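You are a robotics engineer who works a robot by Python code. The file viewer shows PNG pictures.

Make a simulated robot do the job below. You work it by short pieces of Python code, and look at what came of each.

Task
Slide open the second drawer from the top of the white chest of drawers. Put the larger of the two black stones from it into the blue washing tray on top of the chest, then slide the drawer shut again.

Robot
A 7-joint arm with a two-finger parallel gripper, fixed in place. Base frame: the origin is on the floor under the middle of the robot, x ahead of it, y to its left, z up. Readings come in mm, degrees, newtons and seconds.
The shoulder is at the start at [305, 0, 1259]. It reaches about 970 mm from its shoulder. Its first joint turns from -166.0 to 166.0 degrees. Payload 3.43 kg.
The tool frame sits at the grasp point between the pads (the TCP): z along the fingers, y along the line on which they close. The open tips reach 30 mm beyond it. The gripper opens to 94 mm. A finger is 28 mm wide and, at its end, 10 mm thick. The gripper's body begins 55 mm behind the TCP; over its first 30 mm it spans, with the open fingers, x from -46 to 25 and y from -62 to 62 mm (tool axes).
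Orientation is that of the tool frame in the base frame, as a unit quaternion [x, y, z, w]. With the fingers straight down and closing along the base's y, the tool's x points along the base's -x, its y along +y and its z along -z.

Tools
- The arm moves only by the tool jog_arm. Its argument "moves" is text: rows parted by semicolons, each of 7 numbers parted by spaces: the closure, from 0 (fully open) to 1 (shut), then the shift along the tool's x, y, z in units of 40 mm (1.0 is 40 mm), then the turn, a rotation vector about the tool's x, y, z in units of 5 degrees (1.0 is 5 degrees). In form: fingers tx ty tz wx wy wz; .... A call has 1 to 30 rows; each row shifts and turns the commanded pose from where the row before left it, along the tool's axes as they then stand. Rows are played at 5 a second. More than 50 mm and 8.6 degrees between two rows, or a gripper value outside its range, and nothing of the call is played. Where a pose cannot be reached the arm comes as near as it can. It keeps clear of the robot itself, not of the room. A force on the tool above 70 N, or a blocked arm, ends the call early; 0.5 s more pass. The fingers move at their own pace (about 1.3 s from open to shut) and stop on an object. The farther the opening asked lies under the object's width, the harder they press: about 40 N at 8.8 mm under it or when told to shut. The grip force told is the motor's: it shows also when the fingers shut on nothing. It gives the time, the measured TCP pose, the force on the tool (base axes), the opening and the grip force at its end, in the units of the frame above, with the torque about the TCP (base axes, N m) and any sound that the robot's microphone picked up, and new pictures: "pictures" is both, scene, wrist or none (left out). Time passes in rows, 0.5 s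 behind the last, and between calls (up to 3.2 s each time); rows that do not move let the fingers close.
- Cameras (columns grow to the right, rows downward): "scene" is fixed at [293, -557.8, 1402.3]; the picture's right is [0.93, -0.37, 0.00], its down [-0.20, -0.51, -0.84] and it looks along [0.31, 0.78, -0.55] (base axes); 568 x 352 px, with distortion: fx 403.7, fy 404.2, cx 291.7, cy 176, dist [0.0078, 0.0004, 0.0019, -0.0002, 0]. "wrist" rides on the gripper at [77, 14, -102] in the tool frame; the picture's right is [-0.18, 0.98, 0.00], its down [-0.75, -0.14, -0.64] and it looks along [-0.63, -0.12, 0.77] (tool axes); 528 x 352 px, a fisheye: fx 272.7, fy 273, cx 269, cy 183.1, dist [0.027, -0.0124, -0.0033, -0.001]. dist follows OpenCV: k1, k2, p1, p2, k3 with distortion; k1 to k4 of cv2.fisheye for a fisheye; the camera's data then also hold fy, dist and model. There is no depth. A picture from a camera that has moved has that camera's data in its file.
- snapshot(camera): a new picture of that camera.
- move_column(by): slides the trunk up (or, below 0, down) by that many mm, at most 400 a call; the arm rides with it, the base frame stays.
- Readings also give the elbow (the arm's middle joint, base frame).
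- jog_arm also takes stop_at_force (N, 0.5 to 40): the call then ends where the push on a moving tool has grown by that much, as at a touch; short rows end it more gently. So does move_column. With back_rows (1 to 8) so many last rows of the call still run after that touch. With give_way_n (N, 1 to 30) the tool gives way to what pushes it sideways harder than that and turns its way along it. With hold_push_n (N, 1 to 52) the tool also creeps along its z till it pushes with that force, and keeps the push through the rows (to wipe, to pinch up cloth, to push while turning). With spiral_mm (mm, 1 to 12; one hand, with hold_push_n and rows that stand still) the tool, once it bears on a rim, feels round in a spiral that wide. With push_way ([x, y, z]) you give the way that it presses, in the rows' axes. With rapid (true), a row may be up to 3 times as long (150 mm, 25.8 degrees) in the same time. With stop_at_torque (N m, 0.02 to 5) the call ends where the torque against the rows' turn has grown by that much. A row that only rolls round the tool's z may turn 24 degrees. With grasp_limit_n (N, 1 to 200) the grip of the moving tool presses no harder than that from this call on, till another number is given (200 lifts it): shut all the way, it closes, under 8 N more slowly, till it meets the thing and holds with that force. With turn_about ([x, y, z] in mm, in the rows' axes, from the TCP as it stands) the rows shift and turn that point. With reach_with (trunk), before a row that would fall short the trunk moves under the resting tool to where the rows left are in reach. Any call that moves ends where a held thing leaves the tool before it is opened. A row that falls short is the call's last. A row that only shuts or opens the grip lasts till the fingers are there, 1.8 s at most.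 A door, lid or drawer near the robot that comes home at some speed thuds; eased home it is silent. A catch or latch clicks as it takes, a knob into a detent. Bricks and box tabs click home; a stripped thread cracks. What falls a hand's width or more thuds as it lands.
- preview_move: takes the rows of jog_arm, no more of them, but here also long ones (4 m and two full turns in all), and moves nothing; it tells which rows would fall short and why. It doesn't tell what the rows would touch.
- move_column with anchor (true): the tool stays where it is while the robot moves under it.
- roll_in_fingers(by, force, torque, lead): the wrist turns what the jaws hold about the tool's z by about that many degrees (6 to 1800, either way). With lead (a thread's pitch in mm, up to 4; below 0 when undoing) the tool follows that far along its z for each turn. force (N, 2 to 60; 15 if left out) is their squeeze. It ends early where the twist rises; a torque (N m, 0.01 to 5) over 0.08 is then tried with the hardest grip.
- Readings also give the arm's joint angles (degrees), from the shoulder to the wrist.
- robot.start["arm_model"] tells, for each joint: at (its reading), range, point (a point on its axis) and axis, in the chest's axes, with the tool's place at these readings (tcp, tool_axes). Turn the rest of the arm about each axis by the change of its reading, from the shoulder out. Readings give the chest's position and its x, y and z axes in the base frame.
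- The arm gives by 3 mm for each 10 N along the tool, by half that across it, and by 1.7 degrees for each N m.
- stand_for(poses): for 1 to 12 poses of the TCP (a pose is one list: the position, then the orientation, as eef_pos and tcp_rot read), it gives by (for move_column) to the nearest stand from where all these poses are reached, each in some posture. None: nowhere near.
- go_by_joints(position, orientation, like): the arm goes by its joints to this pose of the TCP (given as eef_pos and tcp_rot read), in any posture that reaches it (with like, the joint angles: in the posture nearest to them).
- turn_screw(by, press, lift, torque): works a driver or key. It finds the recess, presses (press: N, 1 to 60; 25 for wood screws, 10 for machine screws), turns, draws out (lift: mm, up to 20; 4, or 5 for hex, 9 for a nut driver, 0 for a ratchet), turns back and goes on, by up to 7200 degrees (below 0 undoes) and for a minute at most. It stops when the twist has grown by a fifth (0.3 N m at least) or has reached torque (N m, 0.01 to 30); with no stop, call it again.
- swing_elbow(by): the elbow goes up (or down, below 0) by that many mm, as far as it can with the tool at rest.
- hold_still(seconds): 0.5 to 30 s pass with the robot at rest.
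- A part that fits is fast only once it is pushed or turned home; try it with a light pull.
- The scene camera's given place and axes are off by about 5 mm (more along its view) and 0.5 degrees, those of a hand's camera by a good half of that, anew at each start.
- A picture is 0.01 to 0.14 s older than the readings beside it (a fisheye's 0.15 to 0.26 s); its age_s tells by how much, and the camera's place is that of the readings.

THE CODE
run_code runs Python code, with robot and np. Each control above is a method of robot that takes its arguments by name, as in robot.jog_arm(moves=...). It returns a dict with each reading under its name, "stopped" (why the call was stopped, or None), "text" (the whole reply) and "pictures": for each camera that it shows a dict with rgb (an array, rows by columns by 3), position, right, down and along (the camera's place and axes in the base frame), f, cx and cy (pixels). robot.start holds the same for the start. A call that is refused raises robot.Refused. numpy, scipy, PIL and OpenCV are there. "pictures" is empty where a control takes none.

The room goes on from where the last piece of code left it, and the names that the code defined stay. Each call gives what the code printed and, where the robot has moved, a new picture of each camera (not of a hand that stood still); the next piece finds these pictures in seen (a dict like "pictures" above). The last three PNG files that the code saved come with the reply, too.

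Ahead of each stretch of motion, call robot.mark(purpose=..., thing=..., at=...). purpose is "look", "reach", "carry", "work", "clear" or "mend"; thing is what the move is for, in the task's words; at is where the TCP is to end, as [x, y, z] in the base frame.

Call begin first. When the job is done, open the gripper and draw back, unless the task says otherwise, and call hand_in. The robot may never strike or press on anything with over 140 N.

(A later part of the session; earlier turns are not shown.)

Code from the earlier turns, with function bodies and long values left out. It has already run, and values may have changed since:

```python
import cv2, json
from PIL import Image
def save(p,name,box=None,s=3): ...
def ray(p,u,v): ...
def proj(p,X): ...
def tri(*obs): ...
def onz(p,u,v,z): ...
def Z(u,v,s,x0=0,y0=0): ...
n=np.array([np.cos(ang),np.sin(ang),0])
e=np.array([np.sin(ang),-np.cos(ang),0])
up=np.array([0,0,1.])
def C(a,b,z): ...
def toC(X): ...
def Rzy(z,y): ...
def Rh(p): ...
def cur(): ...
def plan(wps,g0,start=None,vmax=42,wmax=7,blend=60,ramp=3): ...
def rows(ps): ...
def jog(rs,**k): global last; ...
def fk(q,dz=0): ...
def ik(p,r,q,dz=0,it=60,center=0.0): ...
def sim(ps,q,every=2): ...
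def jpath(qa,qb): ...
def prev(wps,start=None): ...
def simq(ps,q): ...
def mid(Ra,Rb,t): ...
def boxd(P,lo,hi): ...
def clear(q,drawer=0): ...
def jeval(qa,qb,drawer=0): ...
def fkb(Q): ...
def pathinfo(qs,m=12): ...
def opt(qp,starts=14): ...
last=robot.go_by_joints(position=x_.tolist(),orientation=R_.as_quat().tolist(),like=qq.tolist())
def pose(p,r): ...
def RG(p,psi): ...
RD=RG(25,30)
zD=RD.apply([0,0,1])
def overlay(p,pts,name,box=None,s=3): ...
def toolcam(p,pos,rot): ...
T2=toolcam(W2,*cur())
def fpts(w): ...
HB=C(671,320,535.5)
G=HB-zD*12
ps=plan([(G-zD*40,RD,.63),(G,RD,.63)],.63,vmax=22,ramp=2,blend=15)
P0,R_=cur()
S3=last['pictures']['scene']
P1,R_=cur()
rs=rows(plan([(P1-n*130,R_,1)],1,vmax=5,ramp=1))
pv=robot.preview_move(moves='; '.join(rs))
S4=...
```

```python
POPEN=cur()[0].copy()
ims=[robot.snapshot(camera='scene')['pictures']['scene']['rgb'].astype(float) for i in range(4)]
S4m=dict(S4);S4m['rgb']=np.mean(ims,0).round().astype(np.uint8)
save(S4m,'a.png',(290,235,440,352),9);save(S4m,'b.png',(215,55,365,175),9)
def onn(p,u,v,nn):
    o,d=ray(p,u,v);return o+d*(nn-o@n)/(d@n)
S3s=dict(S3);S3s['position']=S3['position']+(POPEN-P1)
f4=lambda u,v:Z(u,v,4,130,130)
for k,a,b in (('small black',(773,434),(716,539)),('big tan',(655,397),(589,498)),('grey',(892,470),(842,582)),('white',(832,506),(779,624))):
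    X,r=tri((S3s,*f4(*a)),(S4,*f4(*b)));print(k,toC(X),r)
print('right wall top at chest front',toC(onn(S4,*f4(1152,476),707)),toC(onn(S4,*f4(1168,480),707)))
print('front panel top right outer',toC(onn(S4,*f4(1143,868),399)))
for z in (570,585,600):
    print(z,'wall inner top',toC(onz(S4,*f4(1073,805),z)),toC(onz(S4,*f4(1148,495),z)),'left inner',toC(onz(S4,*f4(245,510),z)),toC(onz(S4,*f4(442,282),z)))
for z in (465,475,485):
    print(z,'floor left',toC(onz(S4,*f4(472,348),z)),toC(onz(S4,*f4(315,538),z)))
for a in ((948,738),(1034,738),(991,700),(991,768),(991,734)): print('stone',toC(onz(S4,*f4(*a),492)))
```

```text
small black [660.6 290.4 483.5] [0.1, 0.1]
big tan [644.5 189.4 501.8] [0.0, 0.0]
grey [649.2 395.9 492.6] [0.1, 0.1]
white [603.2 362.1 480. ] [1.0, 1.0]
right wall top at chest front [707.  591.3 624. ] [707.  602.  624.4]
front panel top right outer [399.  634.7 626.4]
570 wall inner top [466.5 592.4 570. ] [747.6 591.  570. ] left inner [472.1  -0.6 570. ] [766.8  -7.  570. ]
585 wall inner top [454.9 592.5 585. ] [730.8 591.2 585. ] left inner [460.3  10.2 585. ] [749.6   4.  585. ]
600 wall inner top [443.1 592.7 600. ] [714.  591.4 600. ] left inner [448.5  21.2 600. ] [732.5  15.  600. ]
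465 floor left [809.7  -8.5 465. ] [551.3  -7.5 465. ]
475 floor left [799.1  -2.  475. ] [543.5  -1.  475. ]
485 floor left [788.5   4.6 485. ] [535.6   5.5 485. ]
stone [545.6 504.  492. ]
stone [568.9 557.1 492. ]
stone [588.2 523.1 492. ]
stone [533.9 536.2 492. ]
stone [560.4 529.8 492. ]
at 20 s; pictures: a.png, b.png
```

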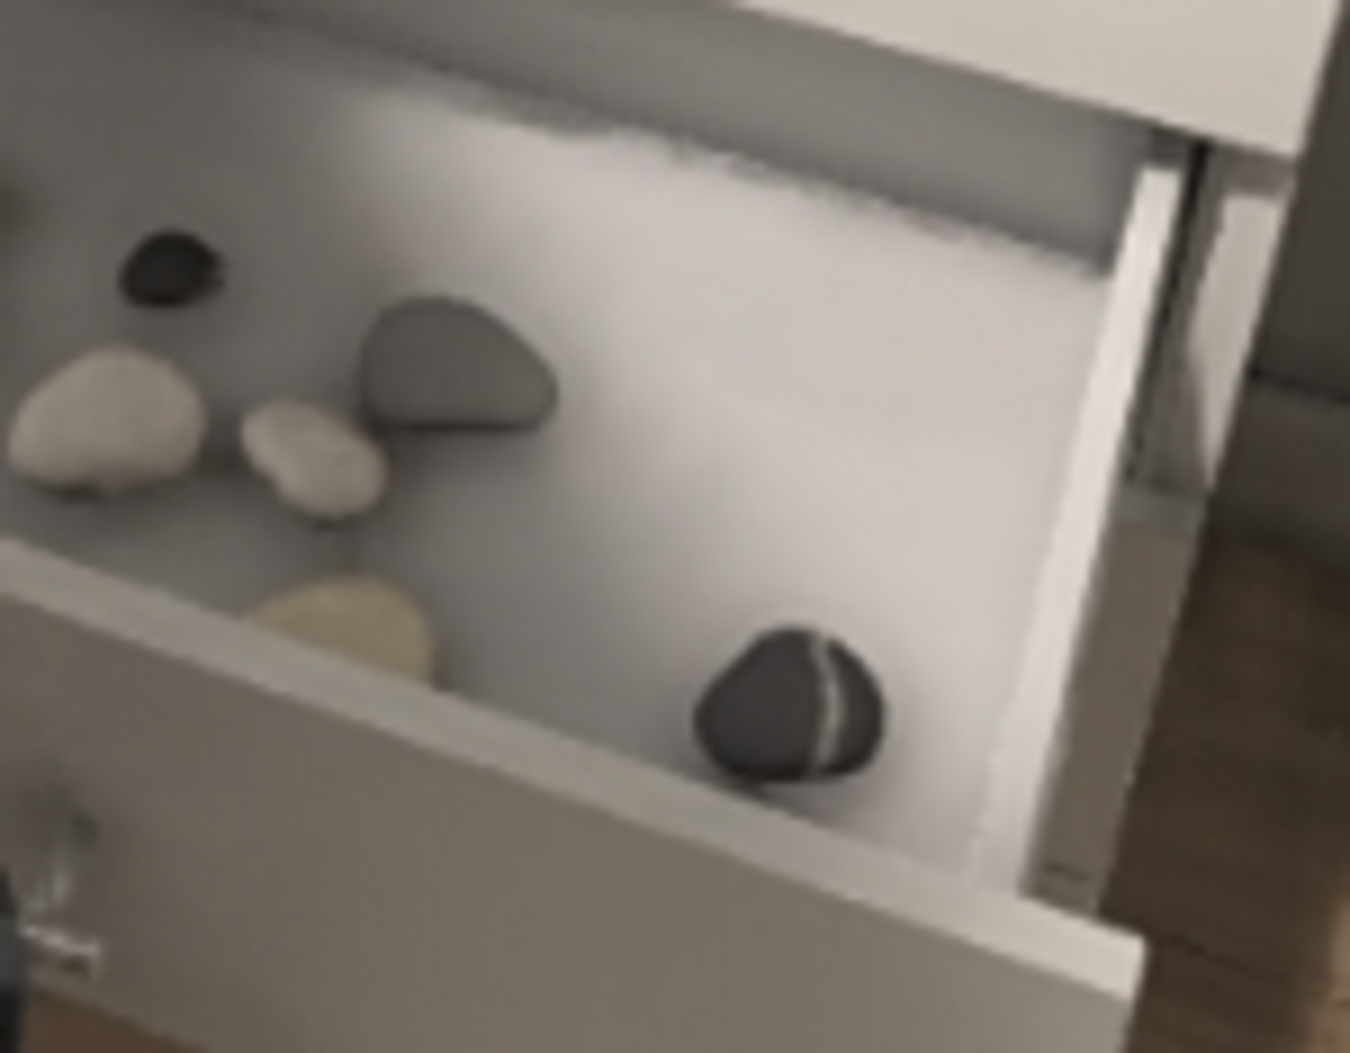

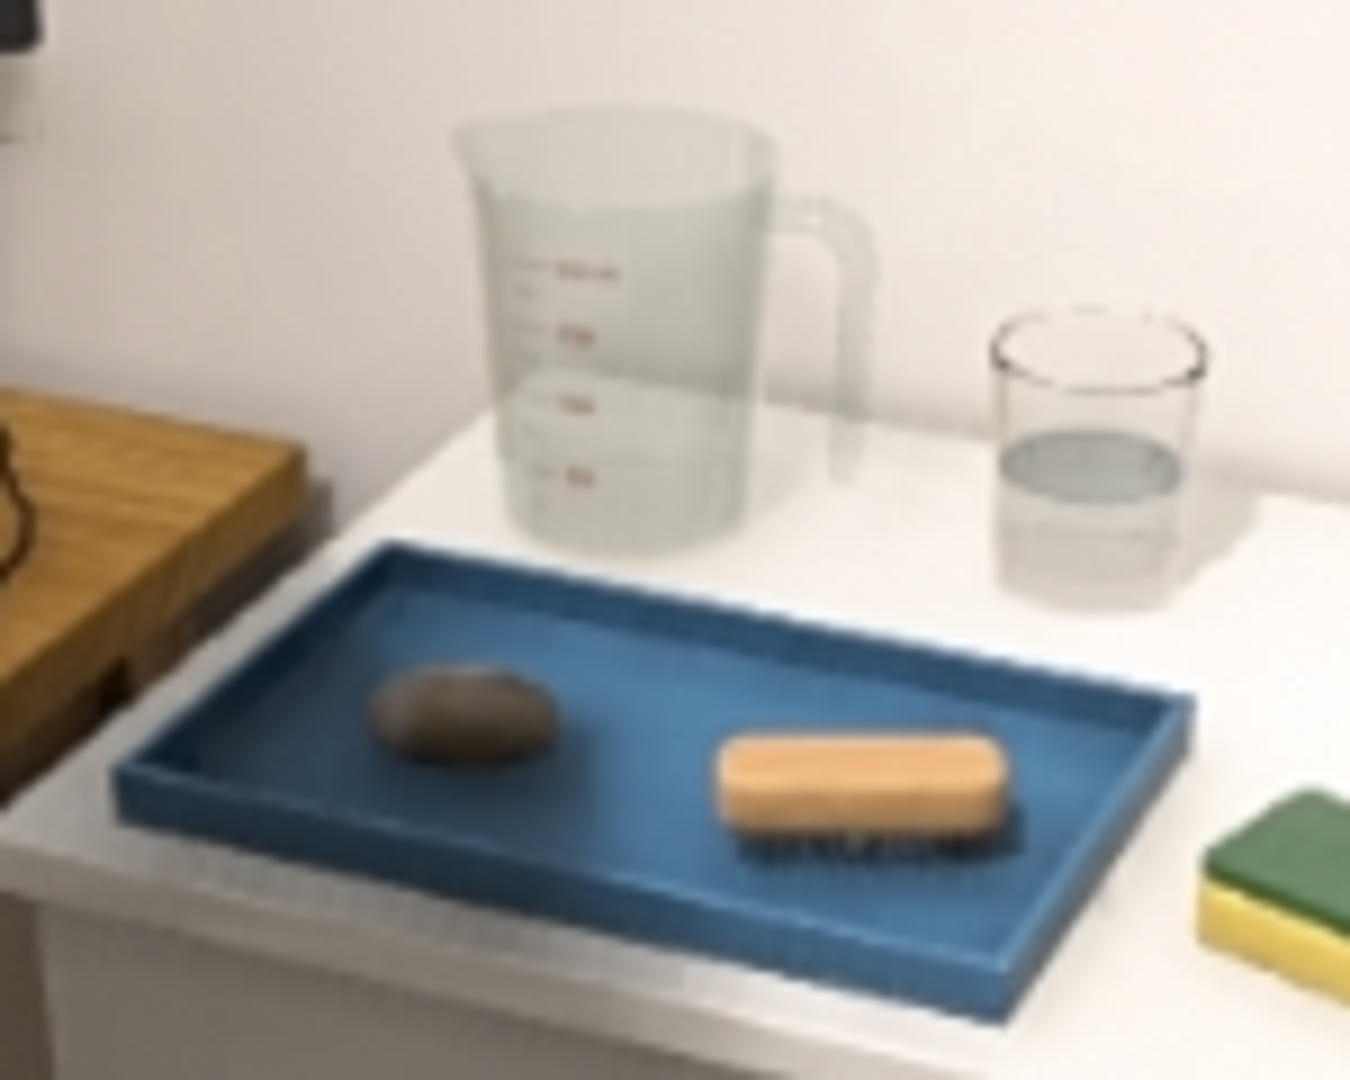

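```python
def RT(yaw,ln=0,le=0):
    """fingers down; yaw 0: camera toward the robot, 90: camera to the right; tips lean to n, e"""
    x=-n*np.cos(np.radians(yaw))+e*np.sin(np.radians(yaw));z=-up+n*np.tan(np.radians(ln))+e*np.tan(np.radians(le))
    return Rzy(z,np.cross(z,x))
def camat(pos,rot):
    q=dict(T2);q['position']=pos+rot.apply([77,14,-102])
    for k in ('right','down','along'): q[k]=rot.apply(T2[k])
    return q
qn=np.array(last['joint angles']);Pn,Rn=cur()
for yaw,V in ((0,(510,480,720)),(30,(520,490,720)),(45,(525,500,720)),(70,(540,510,720))):
    RV=RT(yaw);V=C(*V)
    print('yaw',yaw,proj(camat(V,RV),[C(440,30,490),C(520,30,490),C(440,200,490),C(440,400,490),C(440,570,490),C(563,536,490)]).round().tolist())
    ps=plan([(Pn-zD*50,Rn,.55),(C(325,400,680),mid(Rn,RV,.3),.4),(V,RV,.1)],.55,blend=35)
    sim(ps,qn,4);print(len(ps),robot.preview_move(moves='; '.join(rows(ps)[:30]))['text'])
```

```text
yaw 0 [[543.0, 11.0], [540.0, 56.0], [472.0, -6.0], [328.0, -11.0], [183.0, 18.0], [235.0, 103.0]]
0 [352.9 326.  539.5] [ 113.7   35.8 -147.    66.3  -53.3   56.6  -34.5] 0.003 elb [ 30.6 310.9 913.3]
4 [316.4 362.9 587.4] [ 119.4   44.9 -147.    79.9  -56.3   52.4  -20.8] 0.005 elb [-27.9 306.1 950.5]
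8 [327.5 399.  675. ] [ 125.1   55.5 -147.   108.   -85.4   33.9   35.6] 0.009 elb [ -87.4  290.7 1003.9]
12 [383.8 425.4 692.7] [ 127.9   46.1 -144.1  118.5 -134.2   47.5   99.5] 0.0 elb [-45.9 271.4 957.1]
16 [443.2 451.1 705.5] [ 128.1   27.1 -138.9  119.3 -156.2   79.   127.5] 0.0 elb [ 64.1 259.3 887.2]
20 [498.9 475.2 717.6] [  91.7   15.8 -106.3  109.7 -164.   101.3  150.7] 0.001 elb [171.4 309.6 868.5]
22 [510. 480. 720.] [  78.9   15.5  -94.7  106.7 -164.   104.8  155.4] 0.001 elb [191.8 322.6 870. ]
23 every row is in reach
yaw 30 [[520.0, 132.0], [496.0, 164.0], [471.0, 91.0], [364.0, 24.0], [225.0, -27.0], [224.0, 76.0]]
0 [352.9 326.  539.5] [ 113.7   35.8 -147.    66.3  -53.3   56.6  -34.5] 0.003 elb [ 30.6 310.9 913.3]
4 [316.9 365.1 593.1] [ 118.5   46.2 -147.    82.3  -58.    50.6  -19. ] 0.006 elb [-33.1 311.7 956.6]
8 [341.  407.4 683.3] [ 112.4   60.4 -147.   111.6  -96.5   27.1   50.9] 0.002 elb [ -82.2  363.6 1031.7]
12 [416.3 442.2 698.7] [ 111.3   44.7 -135.6  118.2 -139.6   58.6  105.8] 0.0 elb [-12.4 346.2 953.2]
16 [491.7 477.  714.2] [  91.1   24.9 -111.3  111.  -154.6   93.2  125.1] 0.0 elb [130.  349.5 887.8]
19 [520. 490. 720.] [  72.    20.4  -91.8  104.4 -159.1  102.9  130.1] 0.0 elb [189.6 355.9 881.1]
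20 every row is in reach
yaw 45 [[488.0, 181.0], [460.0, 206.0], [454.0, 135.0], [375.0, 51.0], [261.0, -35.0], [228.0, 65.0]]
0 [352.9 326.  539.5] [ 113.7   35.8 -147.    66.3  -53.3   56.6  -34.5] 0.003 elb [ 30.6 310.9 913.3]
4 [317.1 365.8 594.7] [ 117.7   46.7 -147.    82.9  -58.3   50.1  -19. ] 0.005 elb [-34.3 316.3 959. ]
8 [348.3 411.7 684.7] [ 105.6   62.7 -147.   112.1 -100.7   24.6   56.1] 0.0 elb [ -70.3  402.4 1045.5]
12 [431.5 453.2 701.3] [ 100.4   46.9 -130.9  116.6 -138.2   60.9  105.7] 0.0 elb [  7.2 396.3 965.1]
16 [509.4 492.2 716.9] [  74.4   34.9 -105.4  106.5 -145.8   91.1  124.7] 0.0 elb [142.4 426.3 922.7]
18 [525. 500. 720.] [  66.7   34.5  -99.1  102.7 -145.8   95.4  128.2] 0.0 elb [171.6 435.8 923.6]
19 every row is in reach
yaw 70 [[419.0, 240.0], [387.0, 253.0], [408.0, 190.0], [377.0, 93.0], [320.0, -27.0], [242.0, 47.0]]
0 [352.9 326.  539.5] [ 113.7   35.8 -147.    66.3  -53.3   56.6  -34.5] 0.003 elb [ 30.6 310.9 913.3]
4 [317.6 368.3 600.9] [ 116.1   48.2 -147.    85.1  -59.3   48.5  -18. ] 0.005 elb [-38.6 325.8 966.1]
8 [370.  423.  688.4] [  96.5   64.3 -144.3  113.1 -111.2   27.1   66.5] 0.0 elb [ -40.5  450.6 1055.7]
12 [474.6 476.5 707.8] [  79.2   51.7 -122.2  111.4 -134.    66.2  104.6] 0.0 elb [ 75.9 484.1 992.9]
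16 [540. 510. 720.] [  58.    50.1 -107.1   99.7 -132.4   83.4  115.8] 0.0 elb [187.2 516.6 992. ]
17 every row is in reach
at 20 s; pictures: scene, wrist
```

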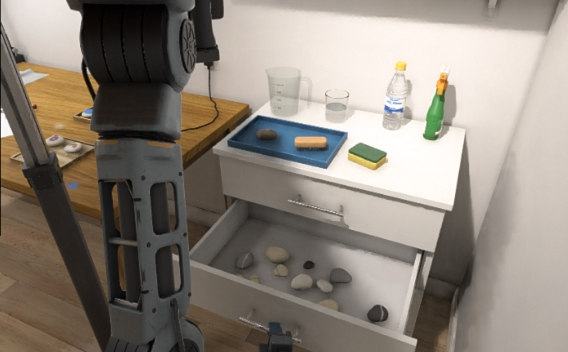

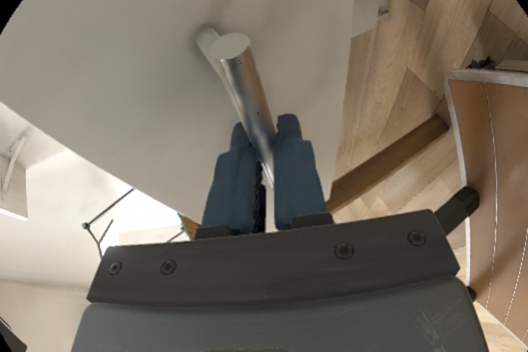

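```python
RV=RT(25,-6,3);V=C(510,505,725)
print(proj(camat(V,RV),[C(440,30,490),C(520,30,490),C(440,200,490),C(440,400,490),C(440,570,490),C(563,536,490)]).round().tolist())
ps=plan([(Pn-zD*55,Rn,.6),(C(330,460,690),mid(Rn,RV,.3),.45),(V,RV,.15)],.6,blend=35);rs=rows(ps)
sim(ps,qn,3);pv=robot.preview_move(moves='; '.join(rs));print(len(rs),pv['text'])
if 'every row' in pv['text']:
    robot.mark(purpose='clear',thing='handle of the second drawer from the top',at=Pn.round().tolist())
    jog(['0.62 0 0 0 0 0 0'])
    assert last['width']>25
    ps=plan([(Pn-zD*55,Rn,.62),(C(330,460,690),mid(Rn,RV,.3),.5),(V,RV,.15)],.62,blend=35)
    robot.mark(purpose='reach',thing='larger black stone',at=C(563,536,515).round().tolist())
    jog(rows(ps))
```

```text
[[531.0, 137.0], [511.0, 172.0], [479.0, 102.0], [370.0, 48.0], [236.0, 9.0], [241.0, 108.0]]
0 [352.9 326.  539.5] [ 113.7   35.8 -147.    66.3  -53.3   56.6  -34.5] 0.003 elb [ 30.6 310.9 913.3]
3 [315.9 357.7 566.3] [ 114.7   42.  -146.    71.7  -52.4   57.2  -31.1] 0.0 elb [ -4.8 320.9 938.1]
6 [323.4 425.4 647.7] [ 109.2   57.8 -146.    96.1  -56.6   33.3    1. ] 0.0 elb [ -63.8  376.  1017.1]
9 [354.2 466.  694.7] [  81.2   77.6 -147.   111.8  -43.    -4.5   25.5] 0.3 elb [   7.7  539.4 1140.7]
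12 [403.4 478.3 704.3] [  74.2   75.2 -146.2  116.8   21.5  -29.1  -17.5] 0.0 elb [  52.4  558.4 1124.8]
15 [452.6 490.6 713.8] [  61.3   74.4 -137.2  115.1   38.7  -49.7   -7.1] 0.0 elb [ 138.2  586.9 1123. ]
18 [497.7 501.9 722.6] [  49.1   73.6 -128.8  106.5   56.9  -63.8   -0.6] 0.0 elb [ 222.1  594.7 1121.7]
20 [510. 505. 725.] [  46.    73.2 -126.7  103.1   61.7  -67.2    0.6] 0.001 elb [ 244.1  593.4 1120.6]
20 every row is in reach
clock: 21.9
eef_pos: [479.7, 16.2, 539.7]
tcp_rot: [0.806, -0.185, -0.002, -0.562]
ft_force: [-0.4, 0.1, 0.6]
mean force: [1.26, -0.36, 0.35]
ft_torque: [0.0, 0.04, 0.0]
width: 35.4
grip_force: 0.0
joint angles: [112.8, 36.4, -147.6, 66.6, -51.5, 55.8, -35.2]
elbow: [244.0, -203.9, 916.3]
joints allow a turn about the tool's z of: [200.0, -140.0]
trunk travel left (down, up): [-375.0, 115.0]
chest position: [306.4, 0.9, 1257.6]
chest axes: [[1.0, 0.0, -0.0011], [0.0, 1.0, 0.0003], [0.0011, -0.0003, 1.0]]
C [352.4 325.9 539.7]
clock: 26.4
eef_pos: [717.8, -0.4, 722.9]
tcp_rot: [-0.57, 0.82, -0.035, -0.05]
ft_force: [0.1, 0.3, 0.4]
ft_torque: [0.03, 0.02, 0.01]
width: 79.2
grip_force: 0.1
joint angles: [65.1, 36.1, -100.0, 103.4, -147.9, 100.9, 150.8]
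elbow: [439.4, -195.8, 931.8]
joints allow a turn about the tool's z of: [30.0, -360.0]
trunk travel left (down, up): [-375.0, 115.0]
chest position: [306.9, 1.2, 1257.4]
chest axes: [[1.0, 0.0001, -0.0014], [-0.0001, 1.0, 0.0001], [0.0014, -0.0001, 1.0]]
C [509.9 505.2 722.9]
at 26 s; pictures: scene, wrist
```

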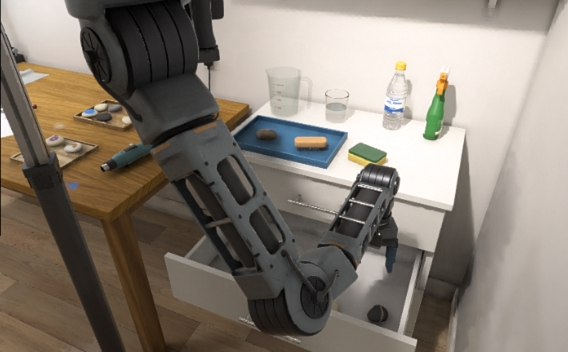

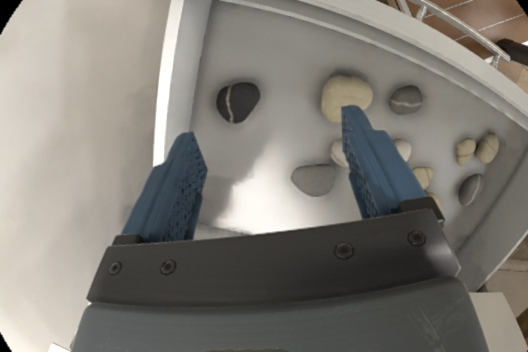

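```python
S5=seen['scene'];W5=seen['wrist'];save(W5,'a.png',(140,0,528,260),4)
def blob(p,box,thr):
    im=cv2.resize(p['rgb'][box[1]:box[3],box[0]:box[2]],None,fx=8,fy=8,interpolation=cv2.INTER_CUBIC).mean(2)
    m=(im<thr).astype(np.uint8);m=cv2.morphologyEx(m,cv2.MORPH_OPEN,np.ones((7,7),np.uint8))
    h=cv2.convexHull(np.argwhere(m)[:,::-1].astype(np.int32));M=cv2.moments(h)
    return Z(M['m10']/M['m00'],M['m01']/M['m00'],8,box[0],box[1]),[Z(*x,8,box[0],box[1]) for x in h[:,0]]
cw,hw=blob(W5,(210,75,268,130),85);cs,hs=blob(S4m,(364,301,392,322),80)
X,r=tri((W5,*cw),(S4,*cs));print(cw,cs,toC(X),r)
def ortho(p,z,n0,n1,e0,e1,s=3,grid=20):
    nn,ee=np.meshgrid(np.arange(n1,n0,-1/s),np.arange(e0,e1,1/s),indexing='ij')
    P=nn[...,None]*n+ee[...,None]*e+z*up;uv=proj(p,P.reshape(-1,3)).reshape(*nn.shape,2).astype(np.float32)
    im=cv2.remap(p['rgb'],uv[...,0],uv[...,1],cv2.INTER_CUBIC)
    for a in range(int(np.ceil(n0/grid)*grid),int(n1),grid):
        cv2.putText(im,str(a),(0,int((n1-a)*s)+4),0,.4,(255,0,0))
        for b in range(int(np.ceil(e0/grid)*grid),int(e1),grid): cv2.circle(im,(int((b-e0)*s),int((n1-a)*s)),1,(255,0,0),-1)
    for b in range(int(np.ceil(e0/grid)*grid),int(e1),grid): cv2.putText(im,str(b),(int((b-e0)*s)-12,12),0,.4,(255,0,0))
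    return im
Image.fromarray(ortho(W5,X[2],460,660,440,640,5)).save('b.png')
O=np.array([toC(onz(W5,*x,X[2]))[:2] for x in hw])
for a in range(-30,150,15):
    d=np.array([np.sin(np.radians(a)),np.cos(np.radians(a))]);t=np.array([d[1],-d[0]]);s_=O@d;print('yaw',a,'width',round(np.ptp(s_),1),'contact offset',round((O[s_.argmax()]-O[s_.argmin()])@t,1))
print(toC(W5['position']))
```

```text
(236.67080584646197, 100.00173263070296) (377.2285231523464, 313.9181756782287) [545.2 536.2 509.9] [5.0, 5.0]
yaw -30 width 49.3 contact offset -4.7
yaw -15 width 50.3 contact offset 12.2
yaw 0 width 53.9 contact offset 10.4
yaw 15 width 56.8 contact offset 14.5
yaw 30 width 59.2 contact offset 4.4
yaw 45 width 60.0 contact offset 5.9
yaw 60 width 60.9 contact offset -1.5
yaw 75 width 60.5 contact offset -3.8
yaw 90 width 58.0 contact offset -8.2
yaw 105 width 56.5 contact offset -4.8
yaw 120 width 54.5 contact offset -13.8
yaw 135 width 51.9 contact offset -11.9
[445.6 517.7 836.3]
at 26 s; pictures: a.png, b.png
```

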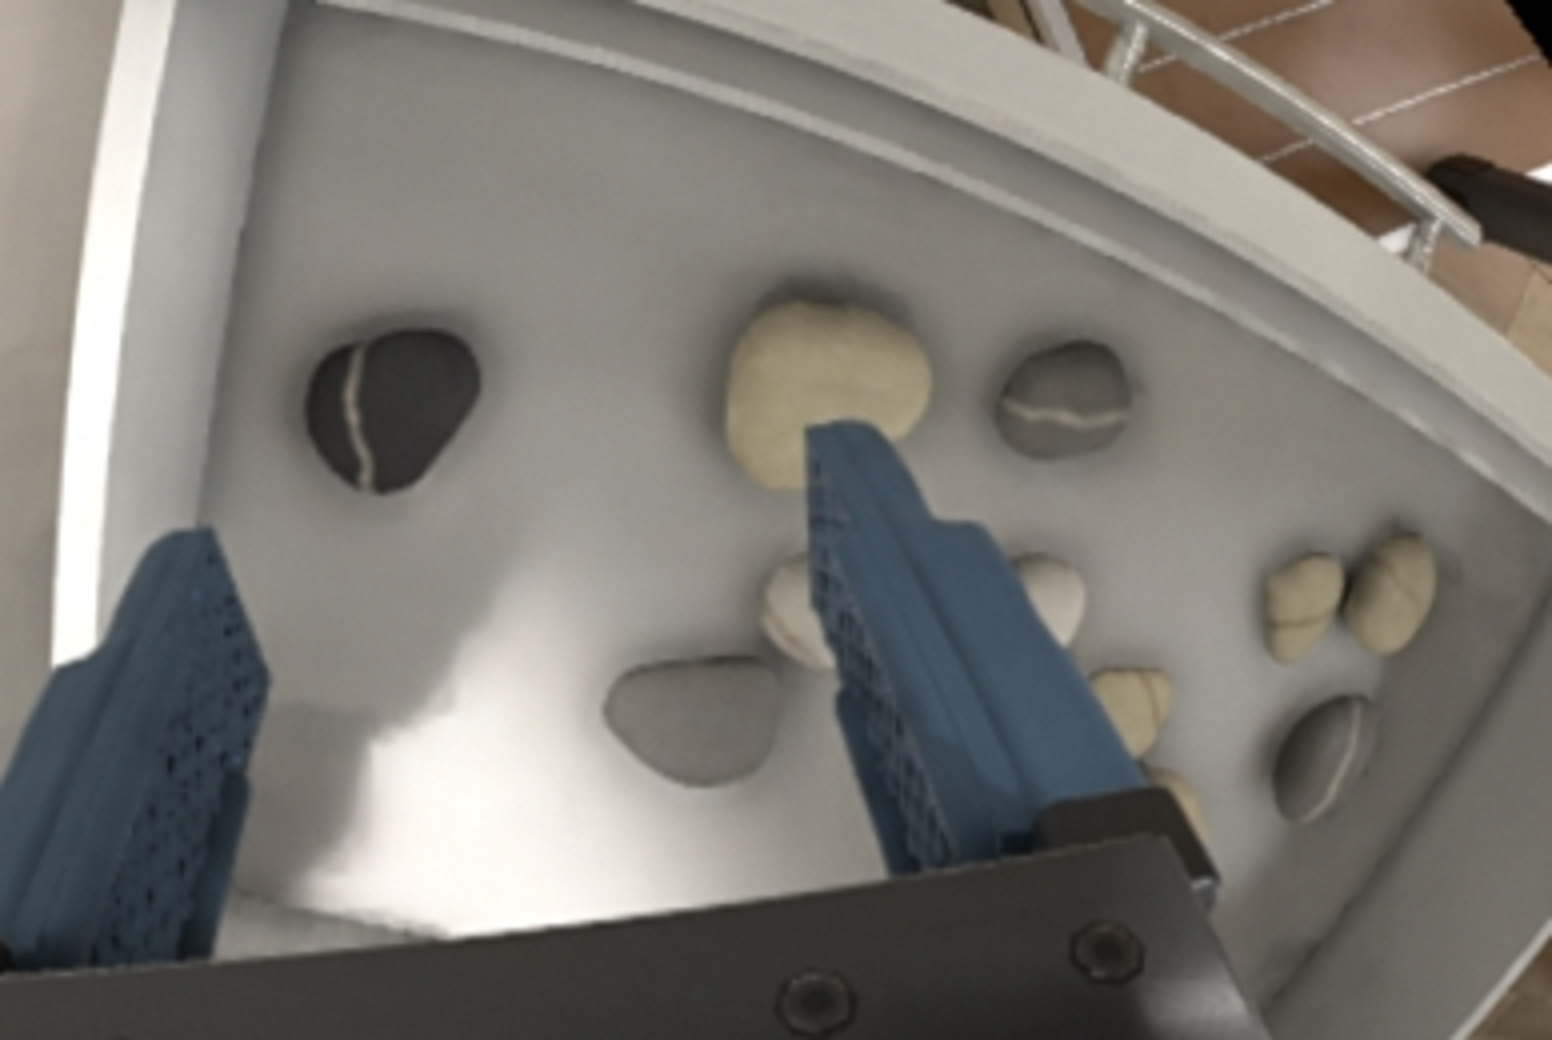

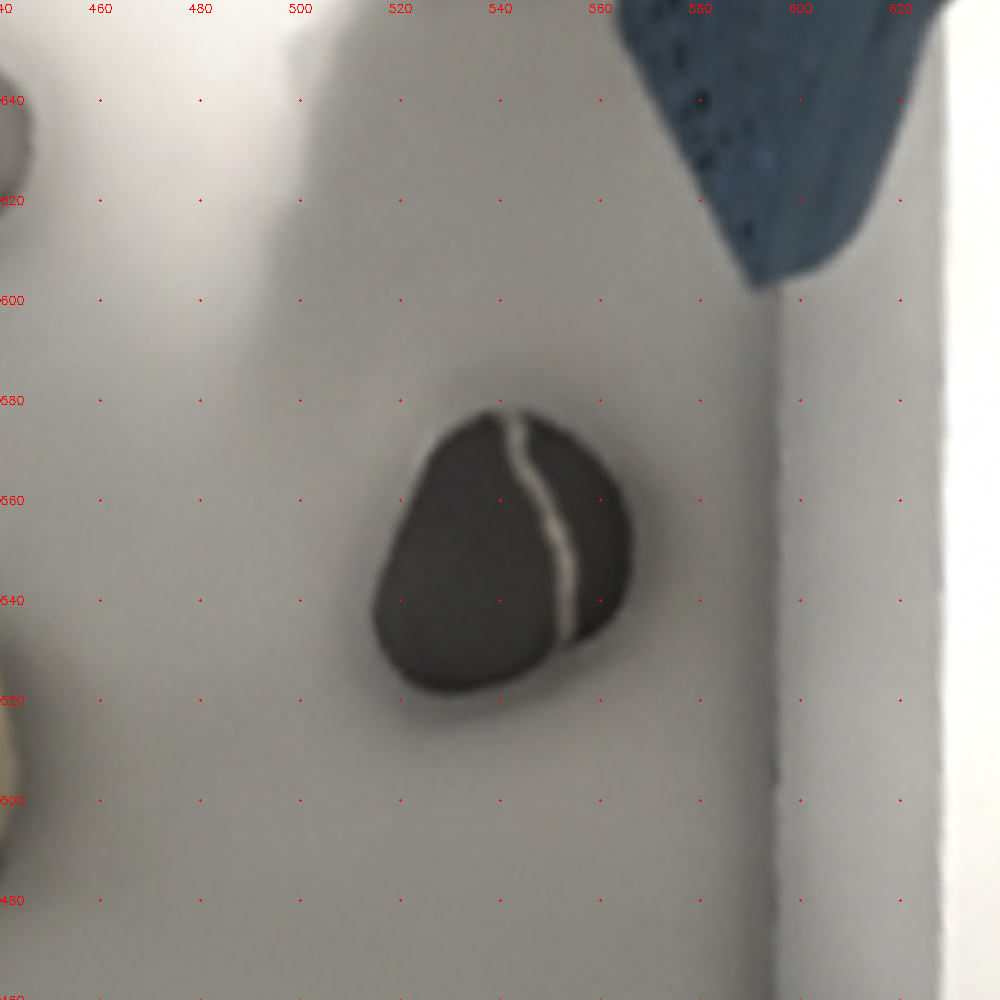

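```python
def shifted(p,d): q=dict(p);q['position']=p['position']+d;return q
dS=C(0,8,-4);S4c=shifted(S4m,dS)
X,r=tri((W5,*cw),(S4c,*cs));print('stone',toC(X),r)
w4=lambda u,v:Z(u,v,4,140,0)
for k,a,b in (('grey',(697,718),(842,582)),('veined grey',(1320,760),(460,522))):
    Y,r=tri((W5,*w4(*a)),(S4c,*f4(*b)));print(k,toC(Y),r)
for z in (475,485,495):
    print(z,'left line W',toC(onz(W5,*w4(1400,820),z)),'S',toC(onz(S4c,*f4(315,538),z)),'back W',toC(onz(W5,*w4(240,890),z)),'S',toC(onz(S4c,*f4(472,348),z)),'right W',toC(onz(W5,*w4(232,300),z)))
for z in (580,590,600): print(z,'right top W',toC(onz(W5,*w4(122,350),z)),toC(onz(W5,*w4(70,350),z)))
print('handle L',toC(onz(W5,*w4(1478,238),535.5)))
O=np.array([toC(onz(W5,*x,X[2]))[:2] for x in hw])
for a in range(50,131,5):
    d=np.array([np.sin(np.radians(a)),np.cos(np.radians(a))]);t=np.array([d[1],-d[0]]);s_=O@d;c=O.mean(0)
    print('yaw',a,'width',round(np.ptp(s_),1),[np.percentile((O[m]-c)@t,[0,100]) for m in (s_>s_.max()-.5,s_<s_.min()+.5)])
Image.fromarray(ortho(S4c,822,680,1060,-40,360,3,40)).save('b.png')
```

```text
stone [549.9 540.3 498.4] [1.6, 1.6]
grey [638.6 407.7 499.2] [1.5, 1.5]
veined grey [585.  115.  493.1] [0.2, 0.2]
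475 left line W [609.1   6.9 475. ] S [540.3   9.6 475. ] back W [792.  568.7 475. ] S [794.8   8.7 475. ] right W [533.8 602.7 475. ]
485 left line W [604.7  21.  485. ] S [532.5  16.1 485. ] back W [782.5 567.3 485. ] S [784.3  15.1 485. ] right W [531.4 600.5 485. ]
495 left line W [600.2  35.1 495. ] S [524.7  22.6 495. ] back W [772.9 565.9 495. ] S [773.7  21.7 495. ] right W [529.  598.1 495. ]
580 right top W [525.8 604.2 580. ] [528.2 618.1 580. ]
590 right top W [522.7 600.8 590. ] [524.9 614.1 590. ]
600 right top W [519.5 597.4 600. ] [521.7 610.3 600. ]
handle L [363.  214.5 535.5]
yaw 50 width 62.5 [array([-1.6,  5.2]), array([-4.8, -0.5])]
yaw 55 width 63.0 [array([2.1, 2.6]), array([-1.9,  0.7])]
yaw 60 width 63.1 [array([-0.5,  7.1]), array([-0.7,  3.6])]
yaw 65 width 63.1 [array([-3.1,  7.2]), array([-0.3,  4.5])]
yaw 70 width 62.8 [array([-0.9,  4.6]), array([2.5, 7.3])]
yaw 75 width 62.6 [array([-1.4,  1.9]), array([2.7, 9.5])]
yaw 80 width 62.1 [array([-3.5, -0.8]), array([ 5.5, 10.5])]
yaw 85 width 61.2 [array([-3.8, -3.4]), array([ 8.2, 10.8])]
yaw 90 width 60.0 [array([-6.5,  3.5]), array([ 2.1, 13.4])]
yaw 95 width 59.4 [array([-0.2,  0.9]), array([ 3.6, 13.4])]
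yaw 100 width 58.8 [array([-2.8, -1.7]), array([-3.2,  7.2])]
yaw 105 width 58.5 [array([-5.5, -2.6]), array([-5.2,  0.5])]
yaw 110 width 58.0 [array([-8. , -5.2]), array([-2.7,  3. ])]
yaw 115 width 57.4 [array([-10.5,  -7.7]), array([-0.2,  4.3])]
yaw 120 width 56.4 [array([-13. ,  -4.5]), array([-3.7,  2.3])]
yaw 125 width 55.4 [array([-14.2,  -4. ]), array([-1.2,  4.8])]
yaw 130 width 54.7 [array([-10.6,  -6.2]), array([1.3, 1.8])]
at 26 s; pictures: b.png
```

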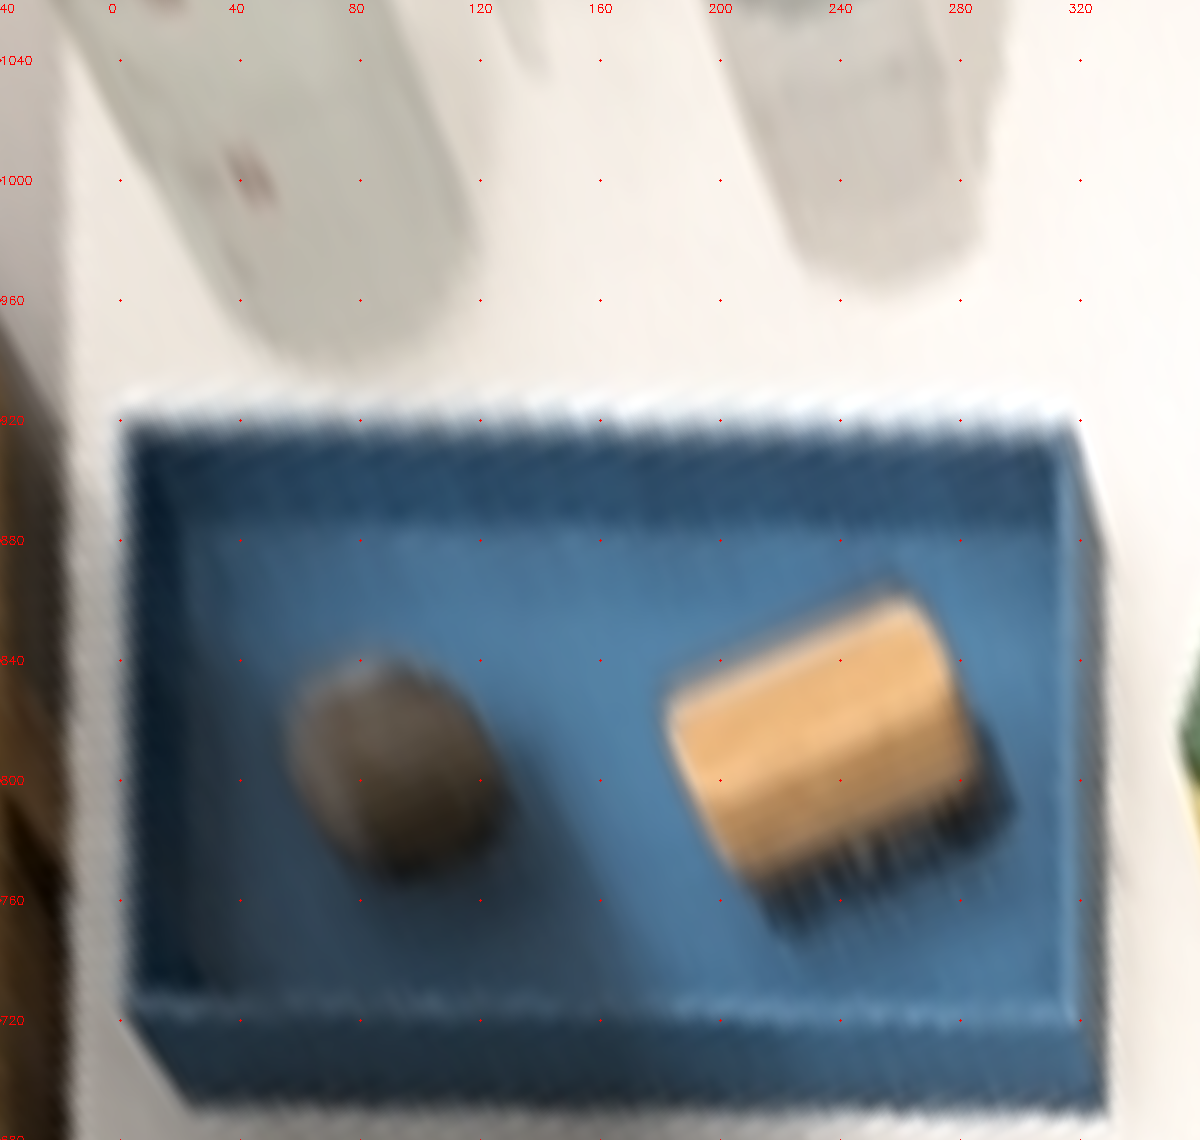

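```python
RS=RT(102,0,12);RS=Rzy(-up+np.tan(np.radians(12))*RT(102).apply([1,0,0]),RT(102).apply([0,1,0]));zS=RS.apply([0,0,1])
ST=C(553,541,496);GS=ST-zS*19
ps=plan([(GS-zS*125,RS,.12),(GS-zS*80,RS,.12)],.15,vmax=30,blend=30);rs=rows(ps)
pv=robot.preview_move(moves='; '.join(rs));print(len(rs),pv['text'])
print(robot.preview_move(moves='; '.join(rows(ps+[(GS,RS,1),(C(560,480,700),RS,1),(C(590,380,900),RS,1),(C(800,150,920),RT(90,0,0),1),(C(860,150,842),RT(90,0,0),1)])))['text'])
if 'every row' in pv['text']:
    robot.mark(purpose='reach',thing='larger black stone',at=GS.round().tolist())
    jog(rs)
```

```text
16 every row is in reach
every row is in reach
clock: 29.8
eef_pos: [755.8, 16.2, 593.2]
tcp_rot: [0.953, -0.285, 0.102, 0.028]
ft_force: [0.1, 0.5, -0.6]
ft_torque: [0.03, -0.04, -0.02]
width: 82.0
grip_force: 0.1
joint angles: [49.9, 47.9, -118.5, 82.8, -147.2, 63.9, 93.8]
elbow: [519.5, -196.6, 976.9]
joints allow a turn about the tool's z of: [100.0, -300.0]
trunk travel left (down, up): [-375.0, 115.0]
chest position: [307.0, 1.1, 1257.4]
chest axes: [[1.0, 0.0, -0.0015], [0.0, 1.0, 0.0], [0.0015, 0.0, 1.0]]
C [548.6 520.1 593.2]
at 30 s; pictures: scene, wrist
```

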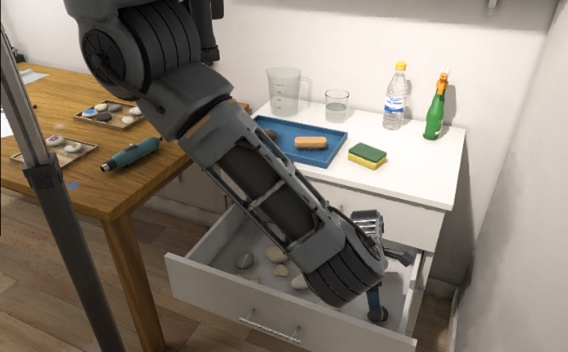

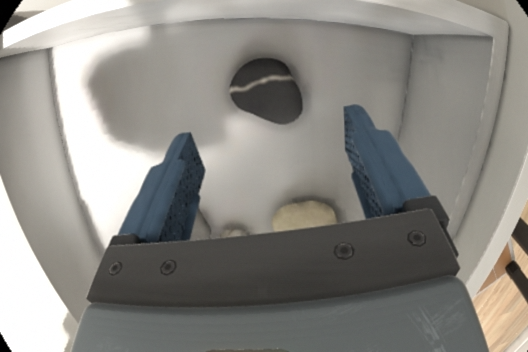

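```python
S6=seen['scene'];W6=seen['wrist'];save(W6,'a.png',s=3);save(S6,'c.png',(330,200,450,340),7)
c6,h6=blob(W6,(222,52,310,130),95)
for o in (((W5,*cw),(W6,*c6)),((S4c,*cs),(W6,*c6)),((W5,*cw),(S4c,*cs),(W6,*c6))):
    X,r=tri(*o);print(toC(X),r)
print(toC(W6['position']))
for z in (470,475,480,485):
    print(z,'back W6',toC(onz(W6,52,50,z)),'W5',toC(onz(W5,*w4(240,890),z)),'front W6',toC(onz(W6,413,36,z)),'front W5',toC(onz(W5,*w4(330,3),z)))
Image.fromarray(np.hstack([ortho(W6,496,490,620,480,620,5),ortho(W5,496,490,620,480,620,5)])).save('b.png')
```

```text
[556.9 542.3 479.9] [1.1, 1.1]
[557.5 540.3 487.8] [2.3, 2.3]
[555.7 541.1 489.1] [2.6, 3.1, 2.2]
[546.9 575.1 710.6]
470 back W6 [793.2 596.5 470. ] W5 [796.9 569.4 470. ] front W6 [430.7 600.6 470. ] front W5 [430.5 591.  470. ]
475 back W6 [788.  596.1 475. ] W5 [792.  568.7 475. ] front W6 [433.1 600.1 475. ] front W5 [430.6 590.  475. ]
480 back W6 [782.9 595.7 480. ] W5 [787.2 568.  480. ] front W6 [435.5 599.5 480. ] front W5 [430.8 589.  480. ]
485 back W6 [777.8 595.2 485. ] W5 [782.5 567.3 485. ] front W6 [437.9 599.  485. ] front W5 [431. 588. 485.]
at 30 s; pictures: a.png, c.png, b.png
```

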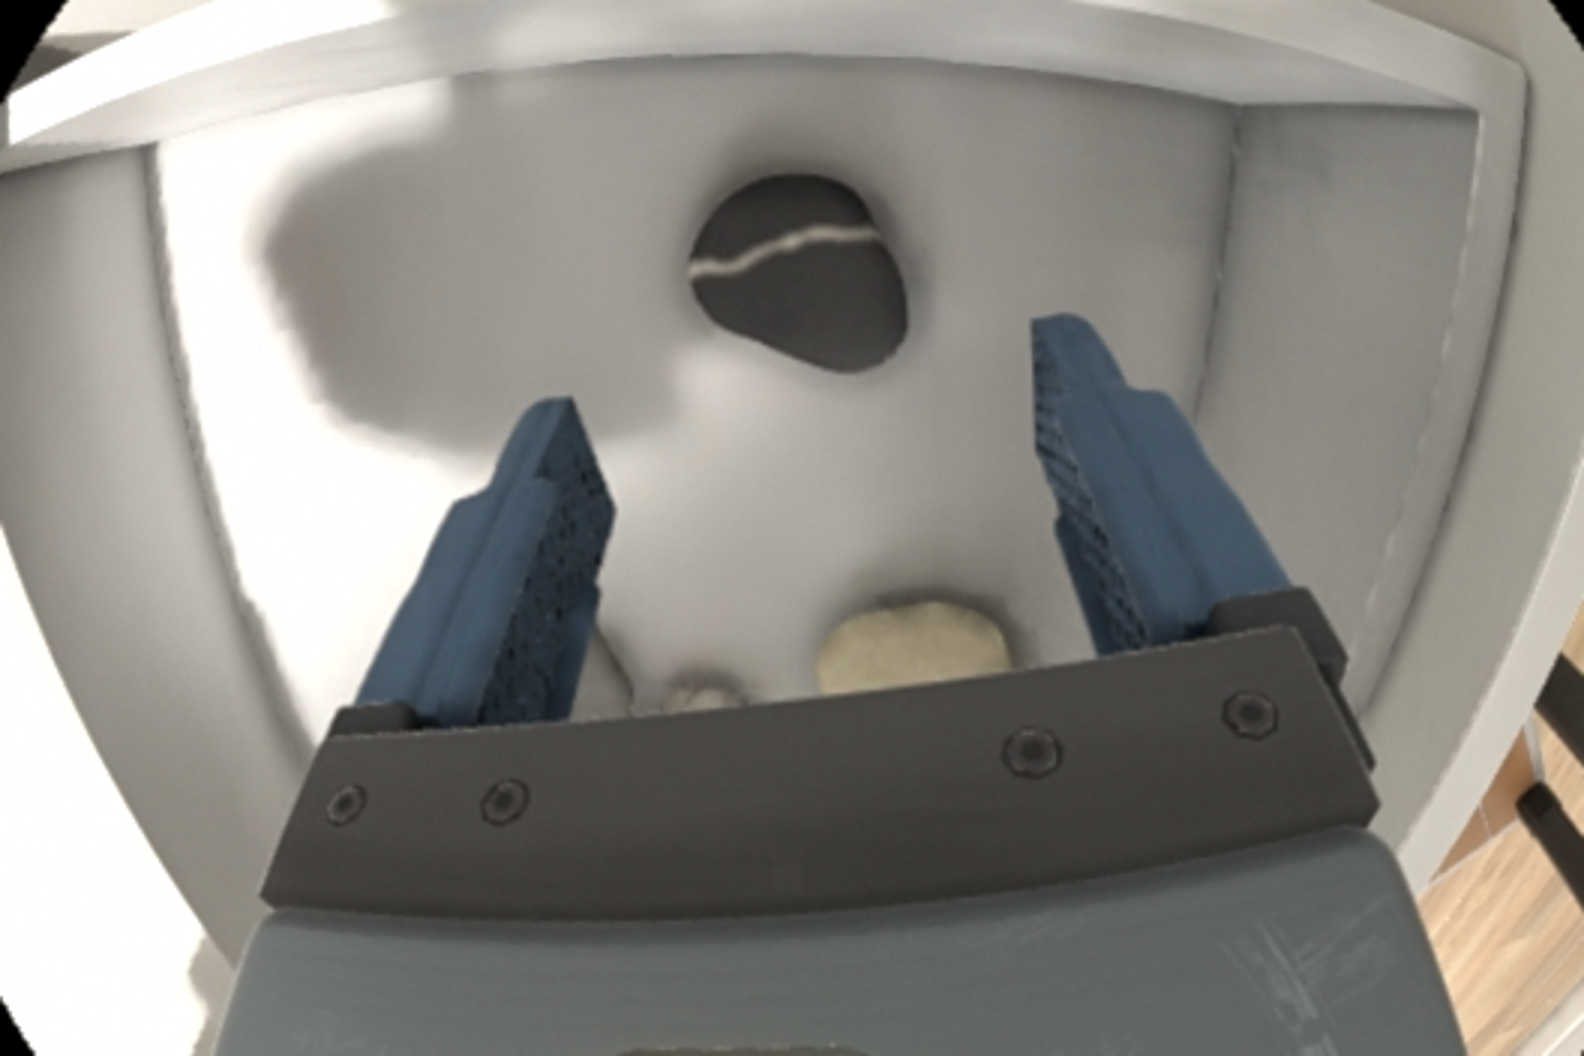

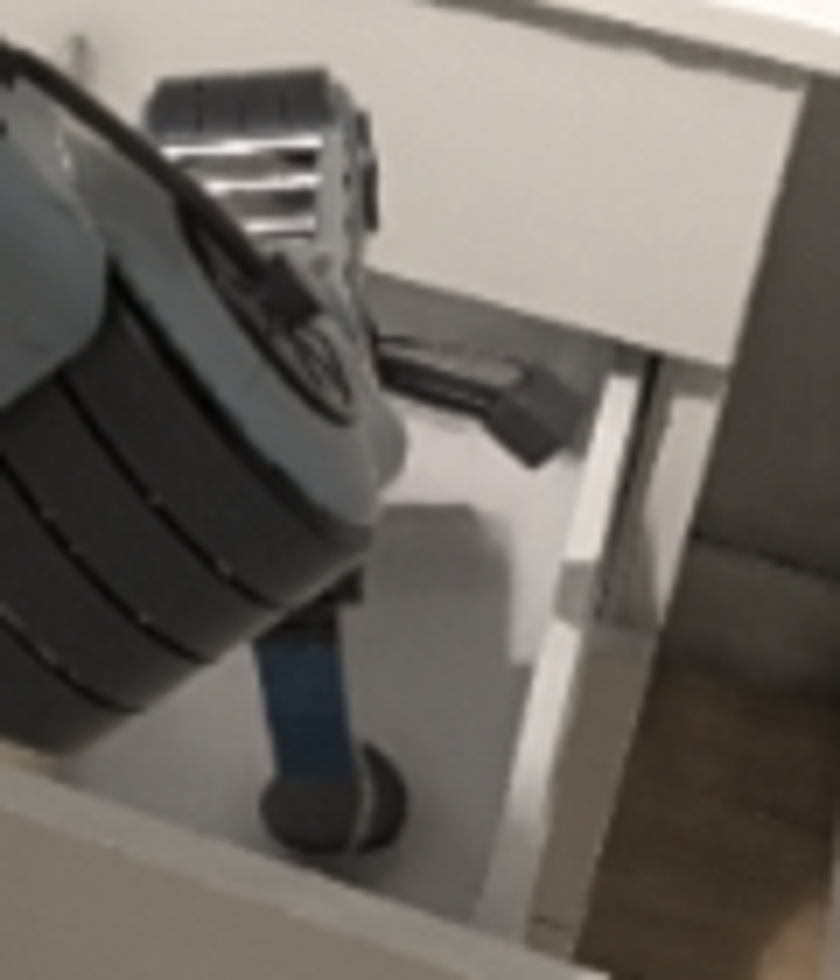

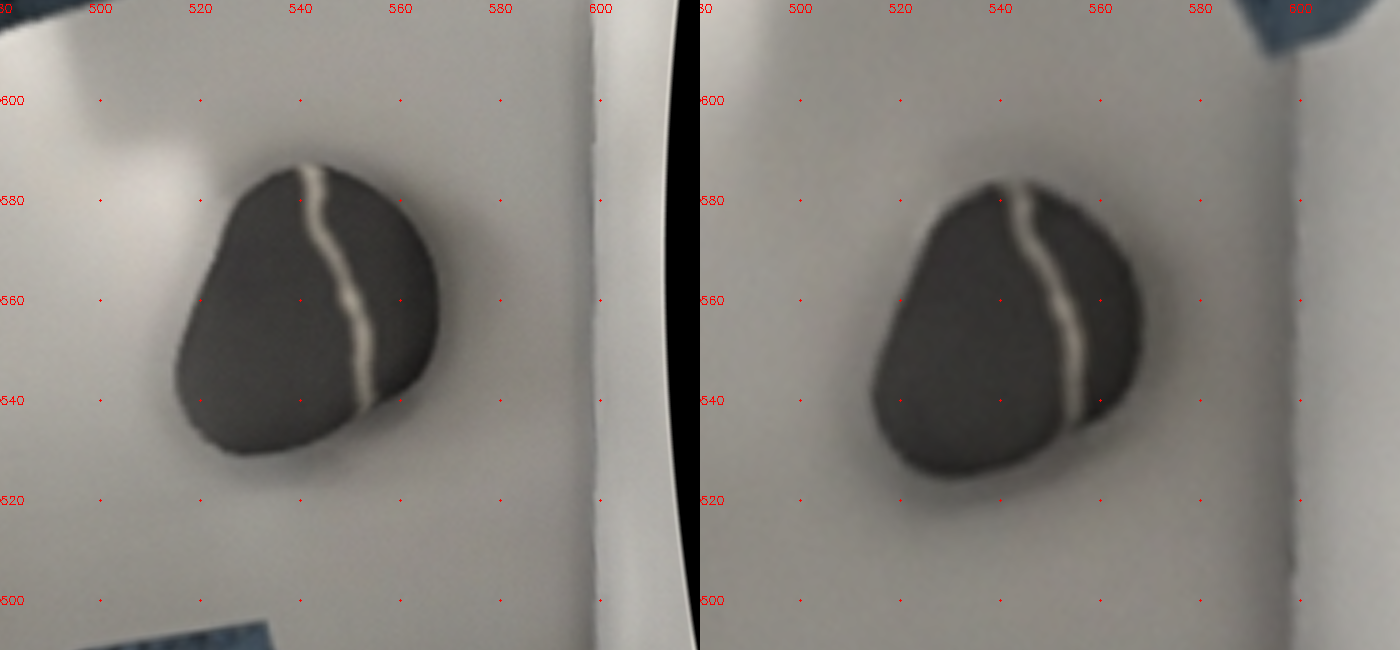

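```python
ST=C(558,541,488);GS=ST-zS*20
ps=plan([(GS-zS*45,RS,.12),(GS,RS,.12)],.12,vmax=6,blend=10,ramp=0)
robot.mark(purpose='reach',thing='larger black stone',at=GS.round().tolist())
jog(rows(ps),stop_at_force=4);print(toC(GS))
```

```text
clock: 33.9
eef_pos: [772.0, 12.9, 516.0]
tcp_rot: [0.953, -0.285, 0.102, 0.028]
ft_force: [0.6, 0.1, -0.8]
ft_torque: [-0.01, 0.0, -0.01]
width: 82.0
grip_force: 0.0
joint angles: [40.5, 42.1, -114.2, 61.8, -145.7, 52.0, 88.5]
elbow: [523.3, -142.6, 949.6]
joints allow a turn about the tool's z of: [100.0, -280.0]
trunk travel left (down, up): [-375.0, 115.0]
chest position: [307.0, 1.2, 1257.3]
chest axes: [[1.0, 0.0, -0.0015], [0.0, 1.0, 0.0], [0.0015, 0.0, 1.0]]
stopped in row 15: the force on the tool changed by as much as was asked; the commanded pose now lies on the row's line, as far along as the tool got
C [557.8 533.9 516. ]
[557.1 536.9 507.6]
at 34 s; pictures: scene, wrist
```

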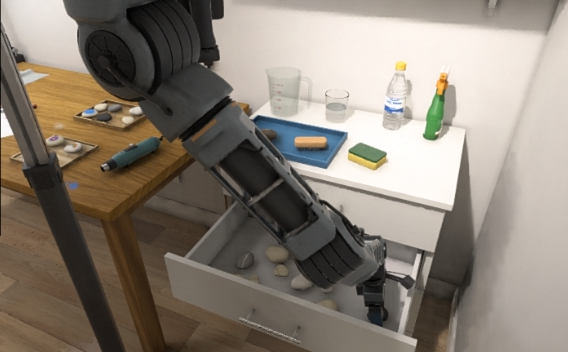

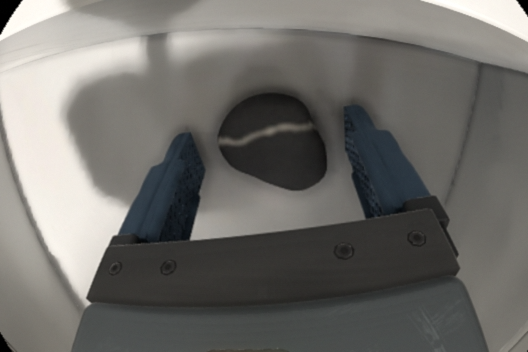

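```python
W7=seen['wrist'];save(W7,'a.png',s=3);save(seen['scene'],'c.png',(330,220,450,352),7)
c7,h7=blob(W7,(212,86,334,196),72)
print(toC(W7['position']))
for o in (((W6,*c6),(W7,*c7)),((W5,*cw),(W7,*c7)),((S4c,*cs),(W7,*c7))):
    X,r=tri(*o);print(toC(X),r)
for z in (480,485,490,495,500):
    print(z,[round(np.sqrt(cv2.contourArea(np.array([toC(onz(W,*x,z))[:2] for x in h],np.float32))),1) for W,h in ((W5,hw),(W6,h6),(W7,h7))],toC(onz(W7,479,63,z)),toC(onz(W6,413,36,z)))
Image.fromarray(np.hstack([ortho(W6,492,490,620,480,620,5),ortho(W7,492,490,620,480,620,5)])).save('b.png')
```

```text
[555.9 591.8 632.9]
[556.7 542.3 485.1] [0.6, 0.6]
[555.6 542.5 483.5] [0.7, 0.7]
[556.9 540.5 487.3] [2.7, 2.7]
480 [np.float64(53.0), np.float64(53.8), np.float64(60.1)] [430.7 602.1 480. ] [435.5 599.5 480. ]
485 [np.float64(52.3), np.float64(52.7), np.float64(58.2)] [434.8 601.8 485. ] [437.9 599.  485. ]
490 [np.float64(51.6), np.float64(51.5), np.float64(56.2)] [438.9 601.5 490. ] [440.3 598.5 490. ]
495 [np.float64(50.8), np.float64(50.3), np.float64(54.2)] [443.  601.1 495. ] [442.7 598.  495. ]
500 [np.float64(50.1), np.float64(49.1), np.float64(52.3)] [447.1 600.8 500. ] [445.2 597.4 500. ]
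at 34 s; pictures: a.png, c.png, b.png
```

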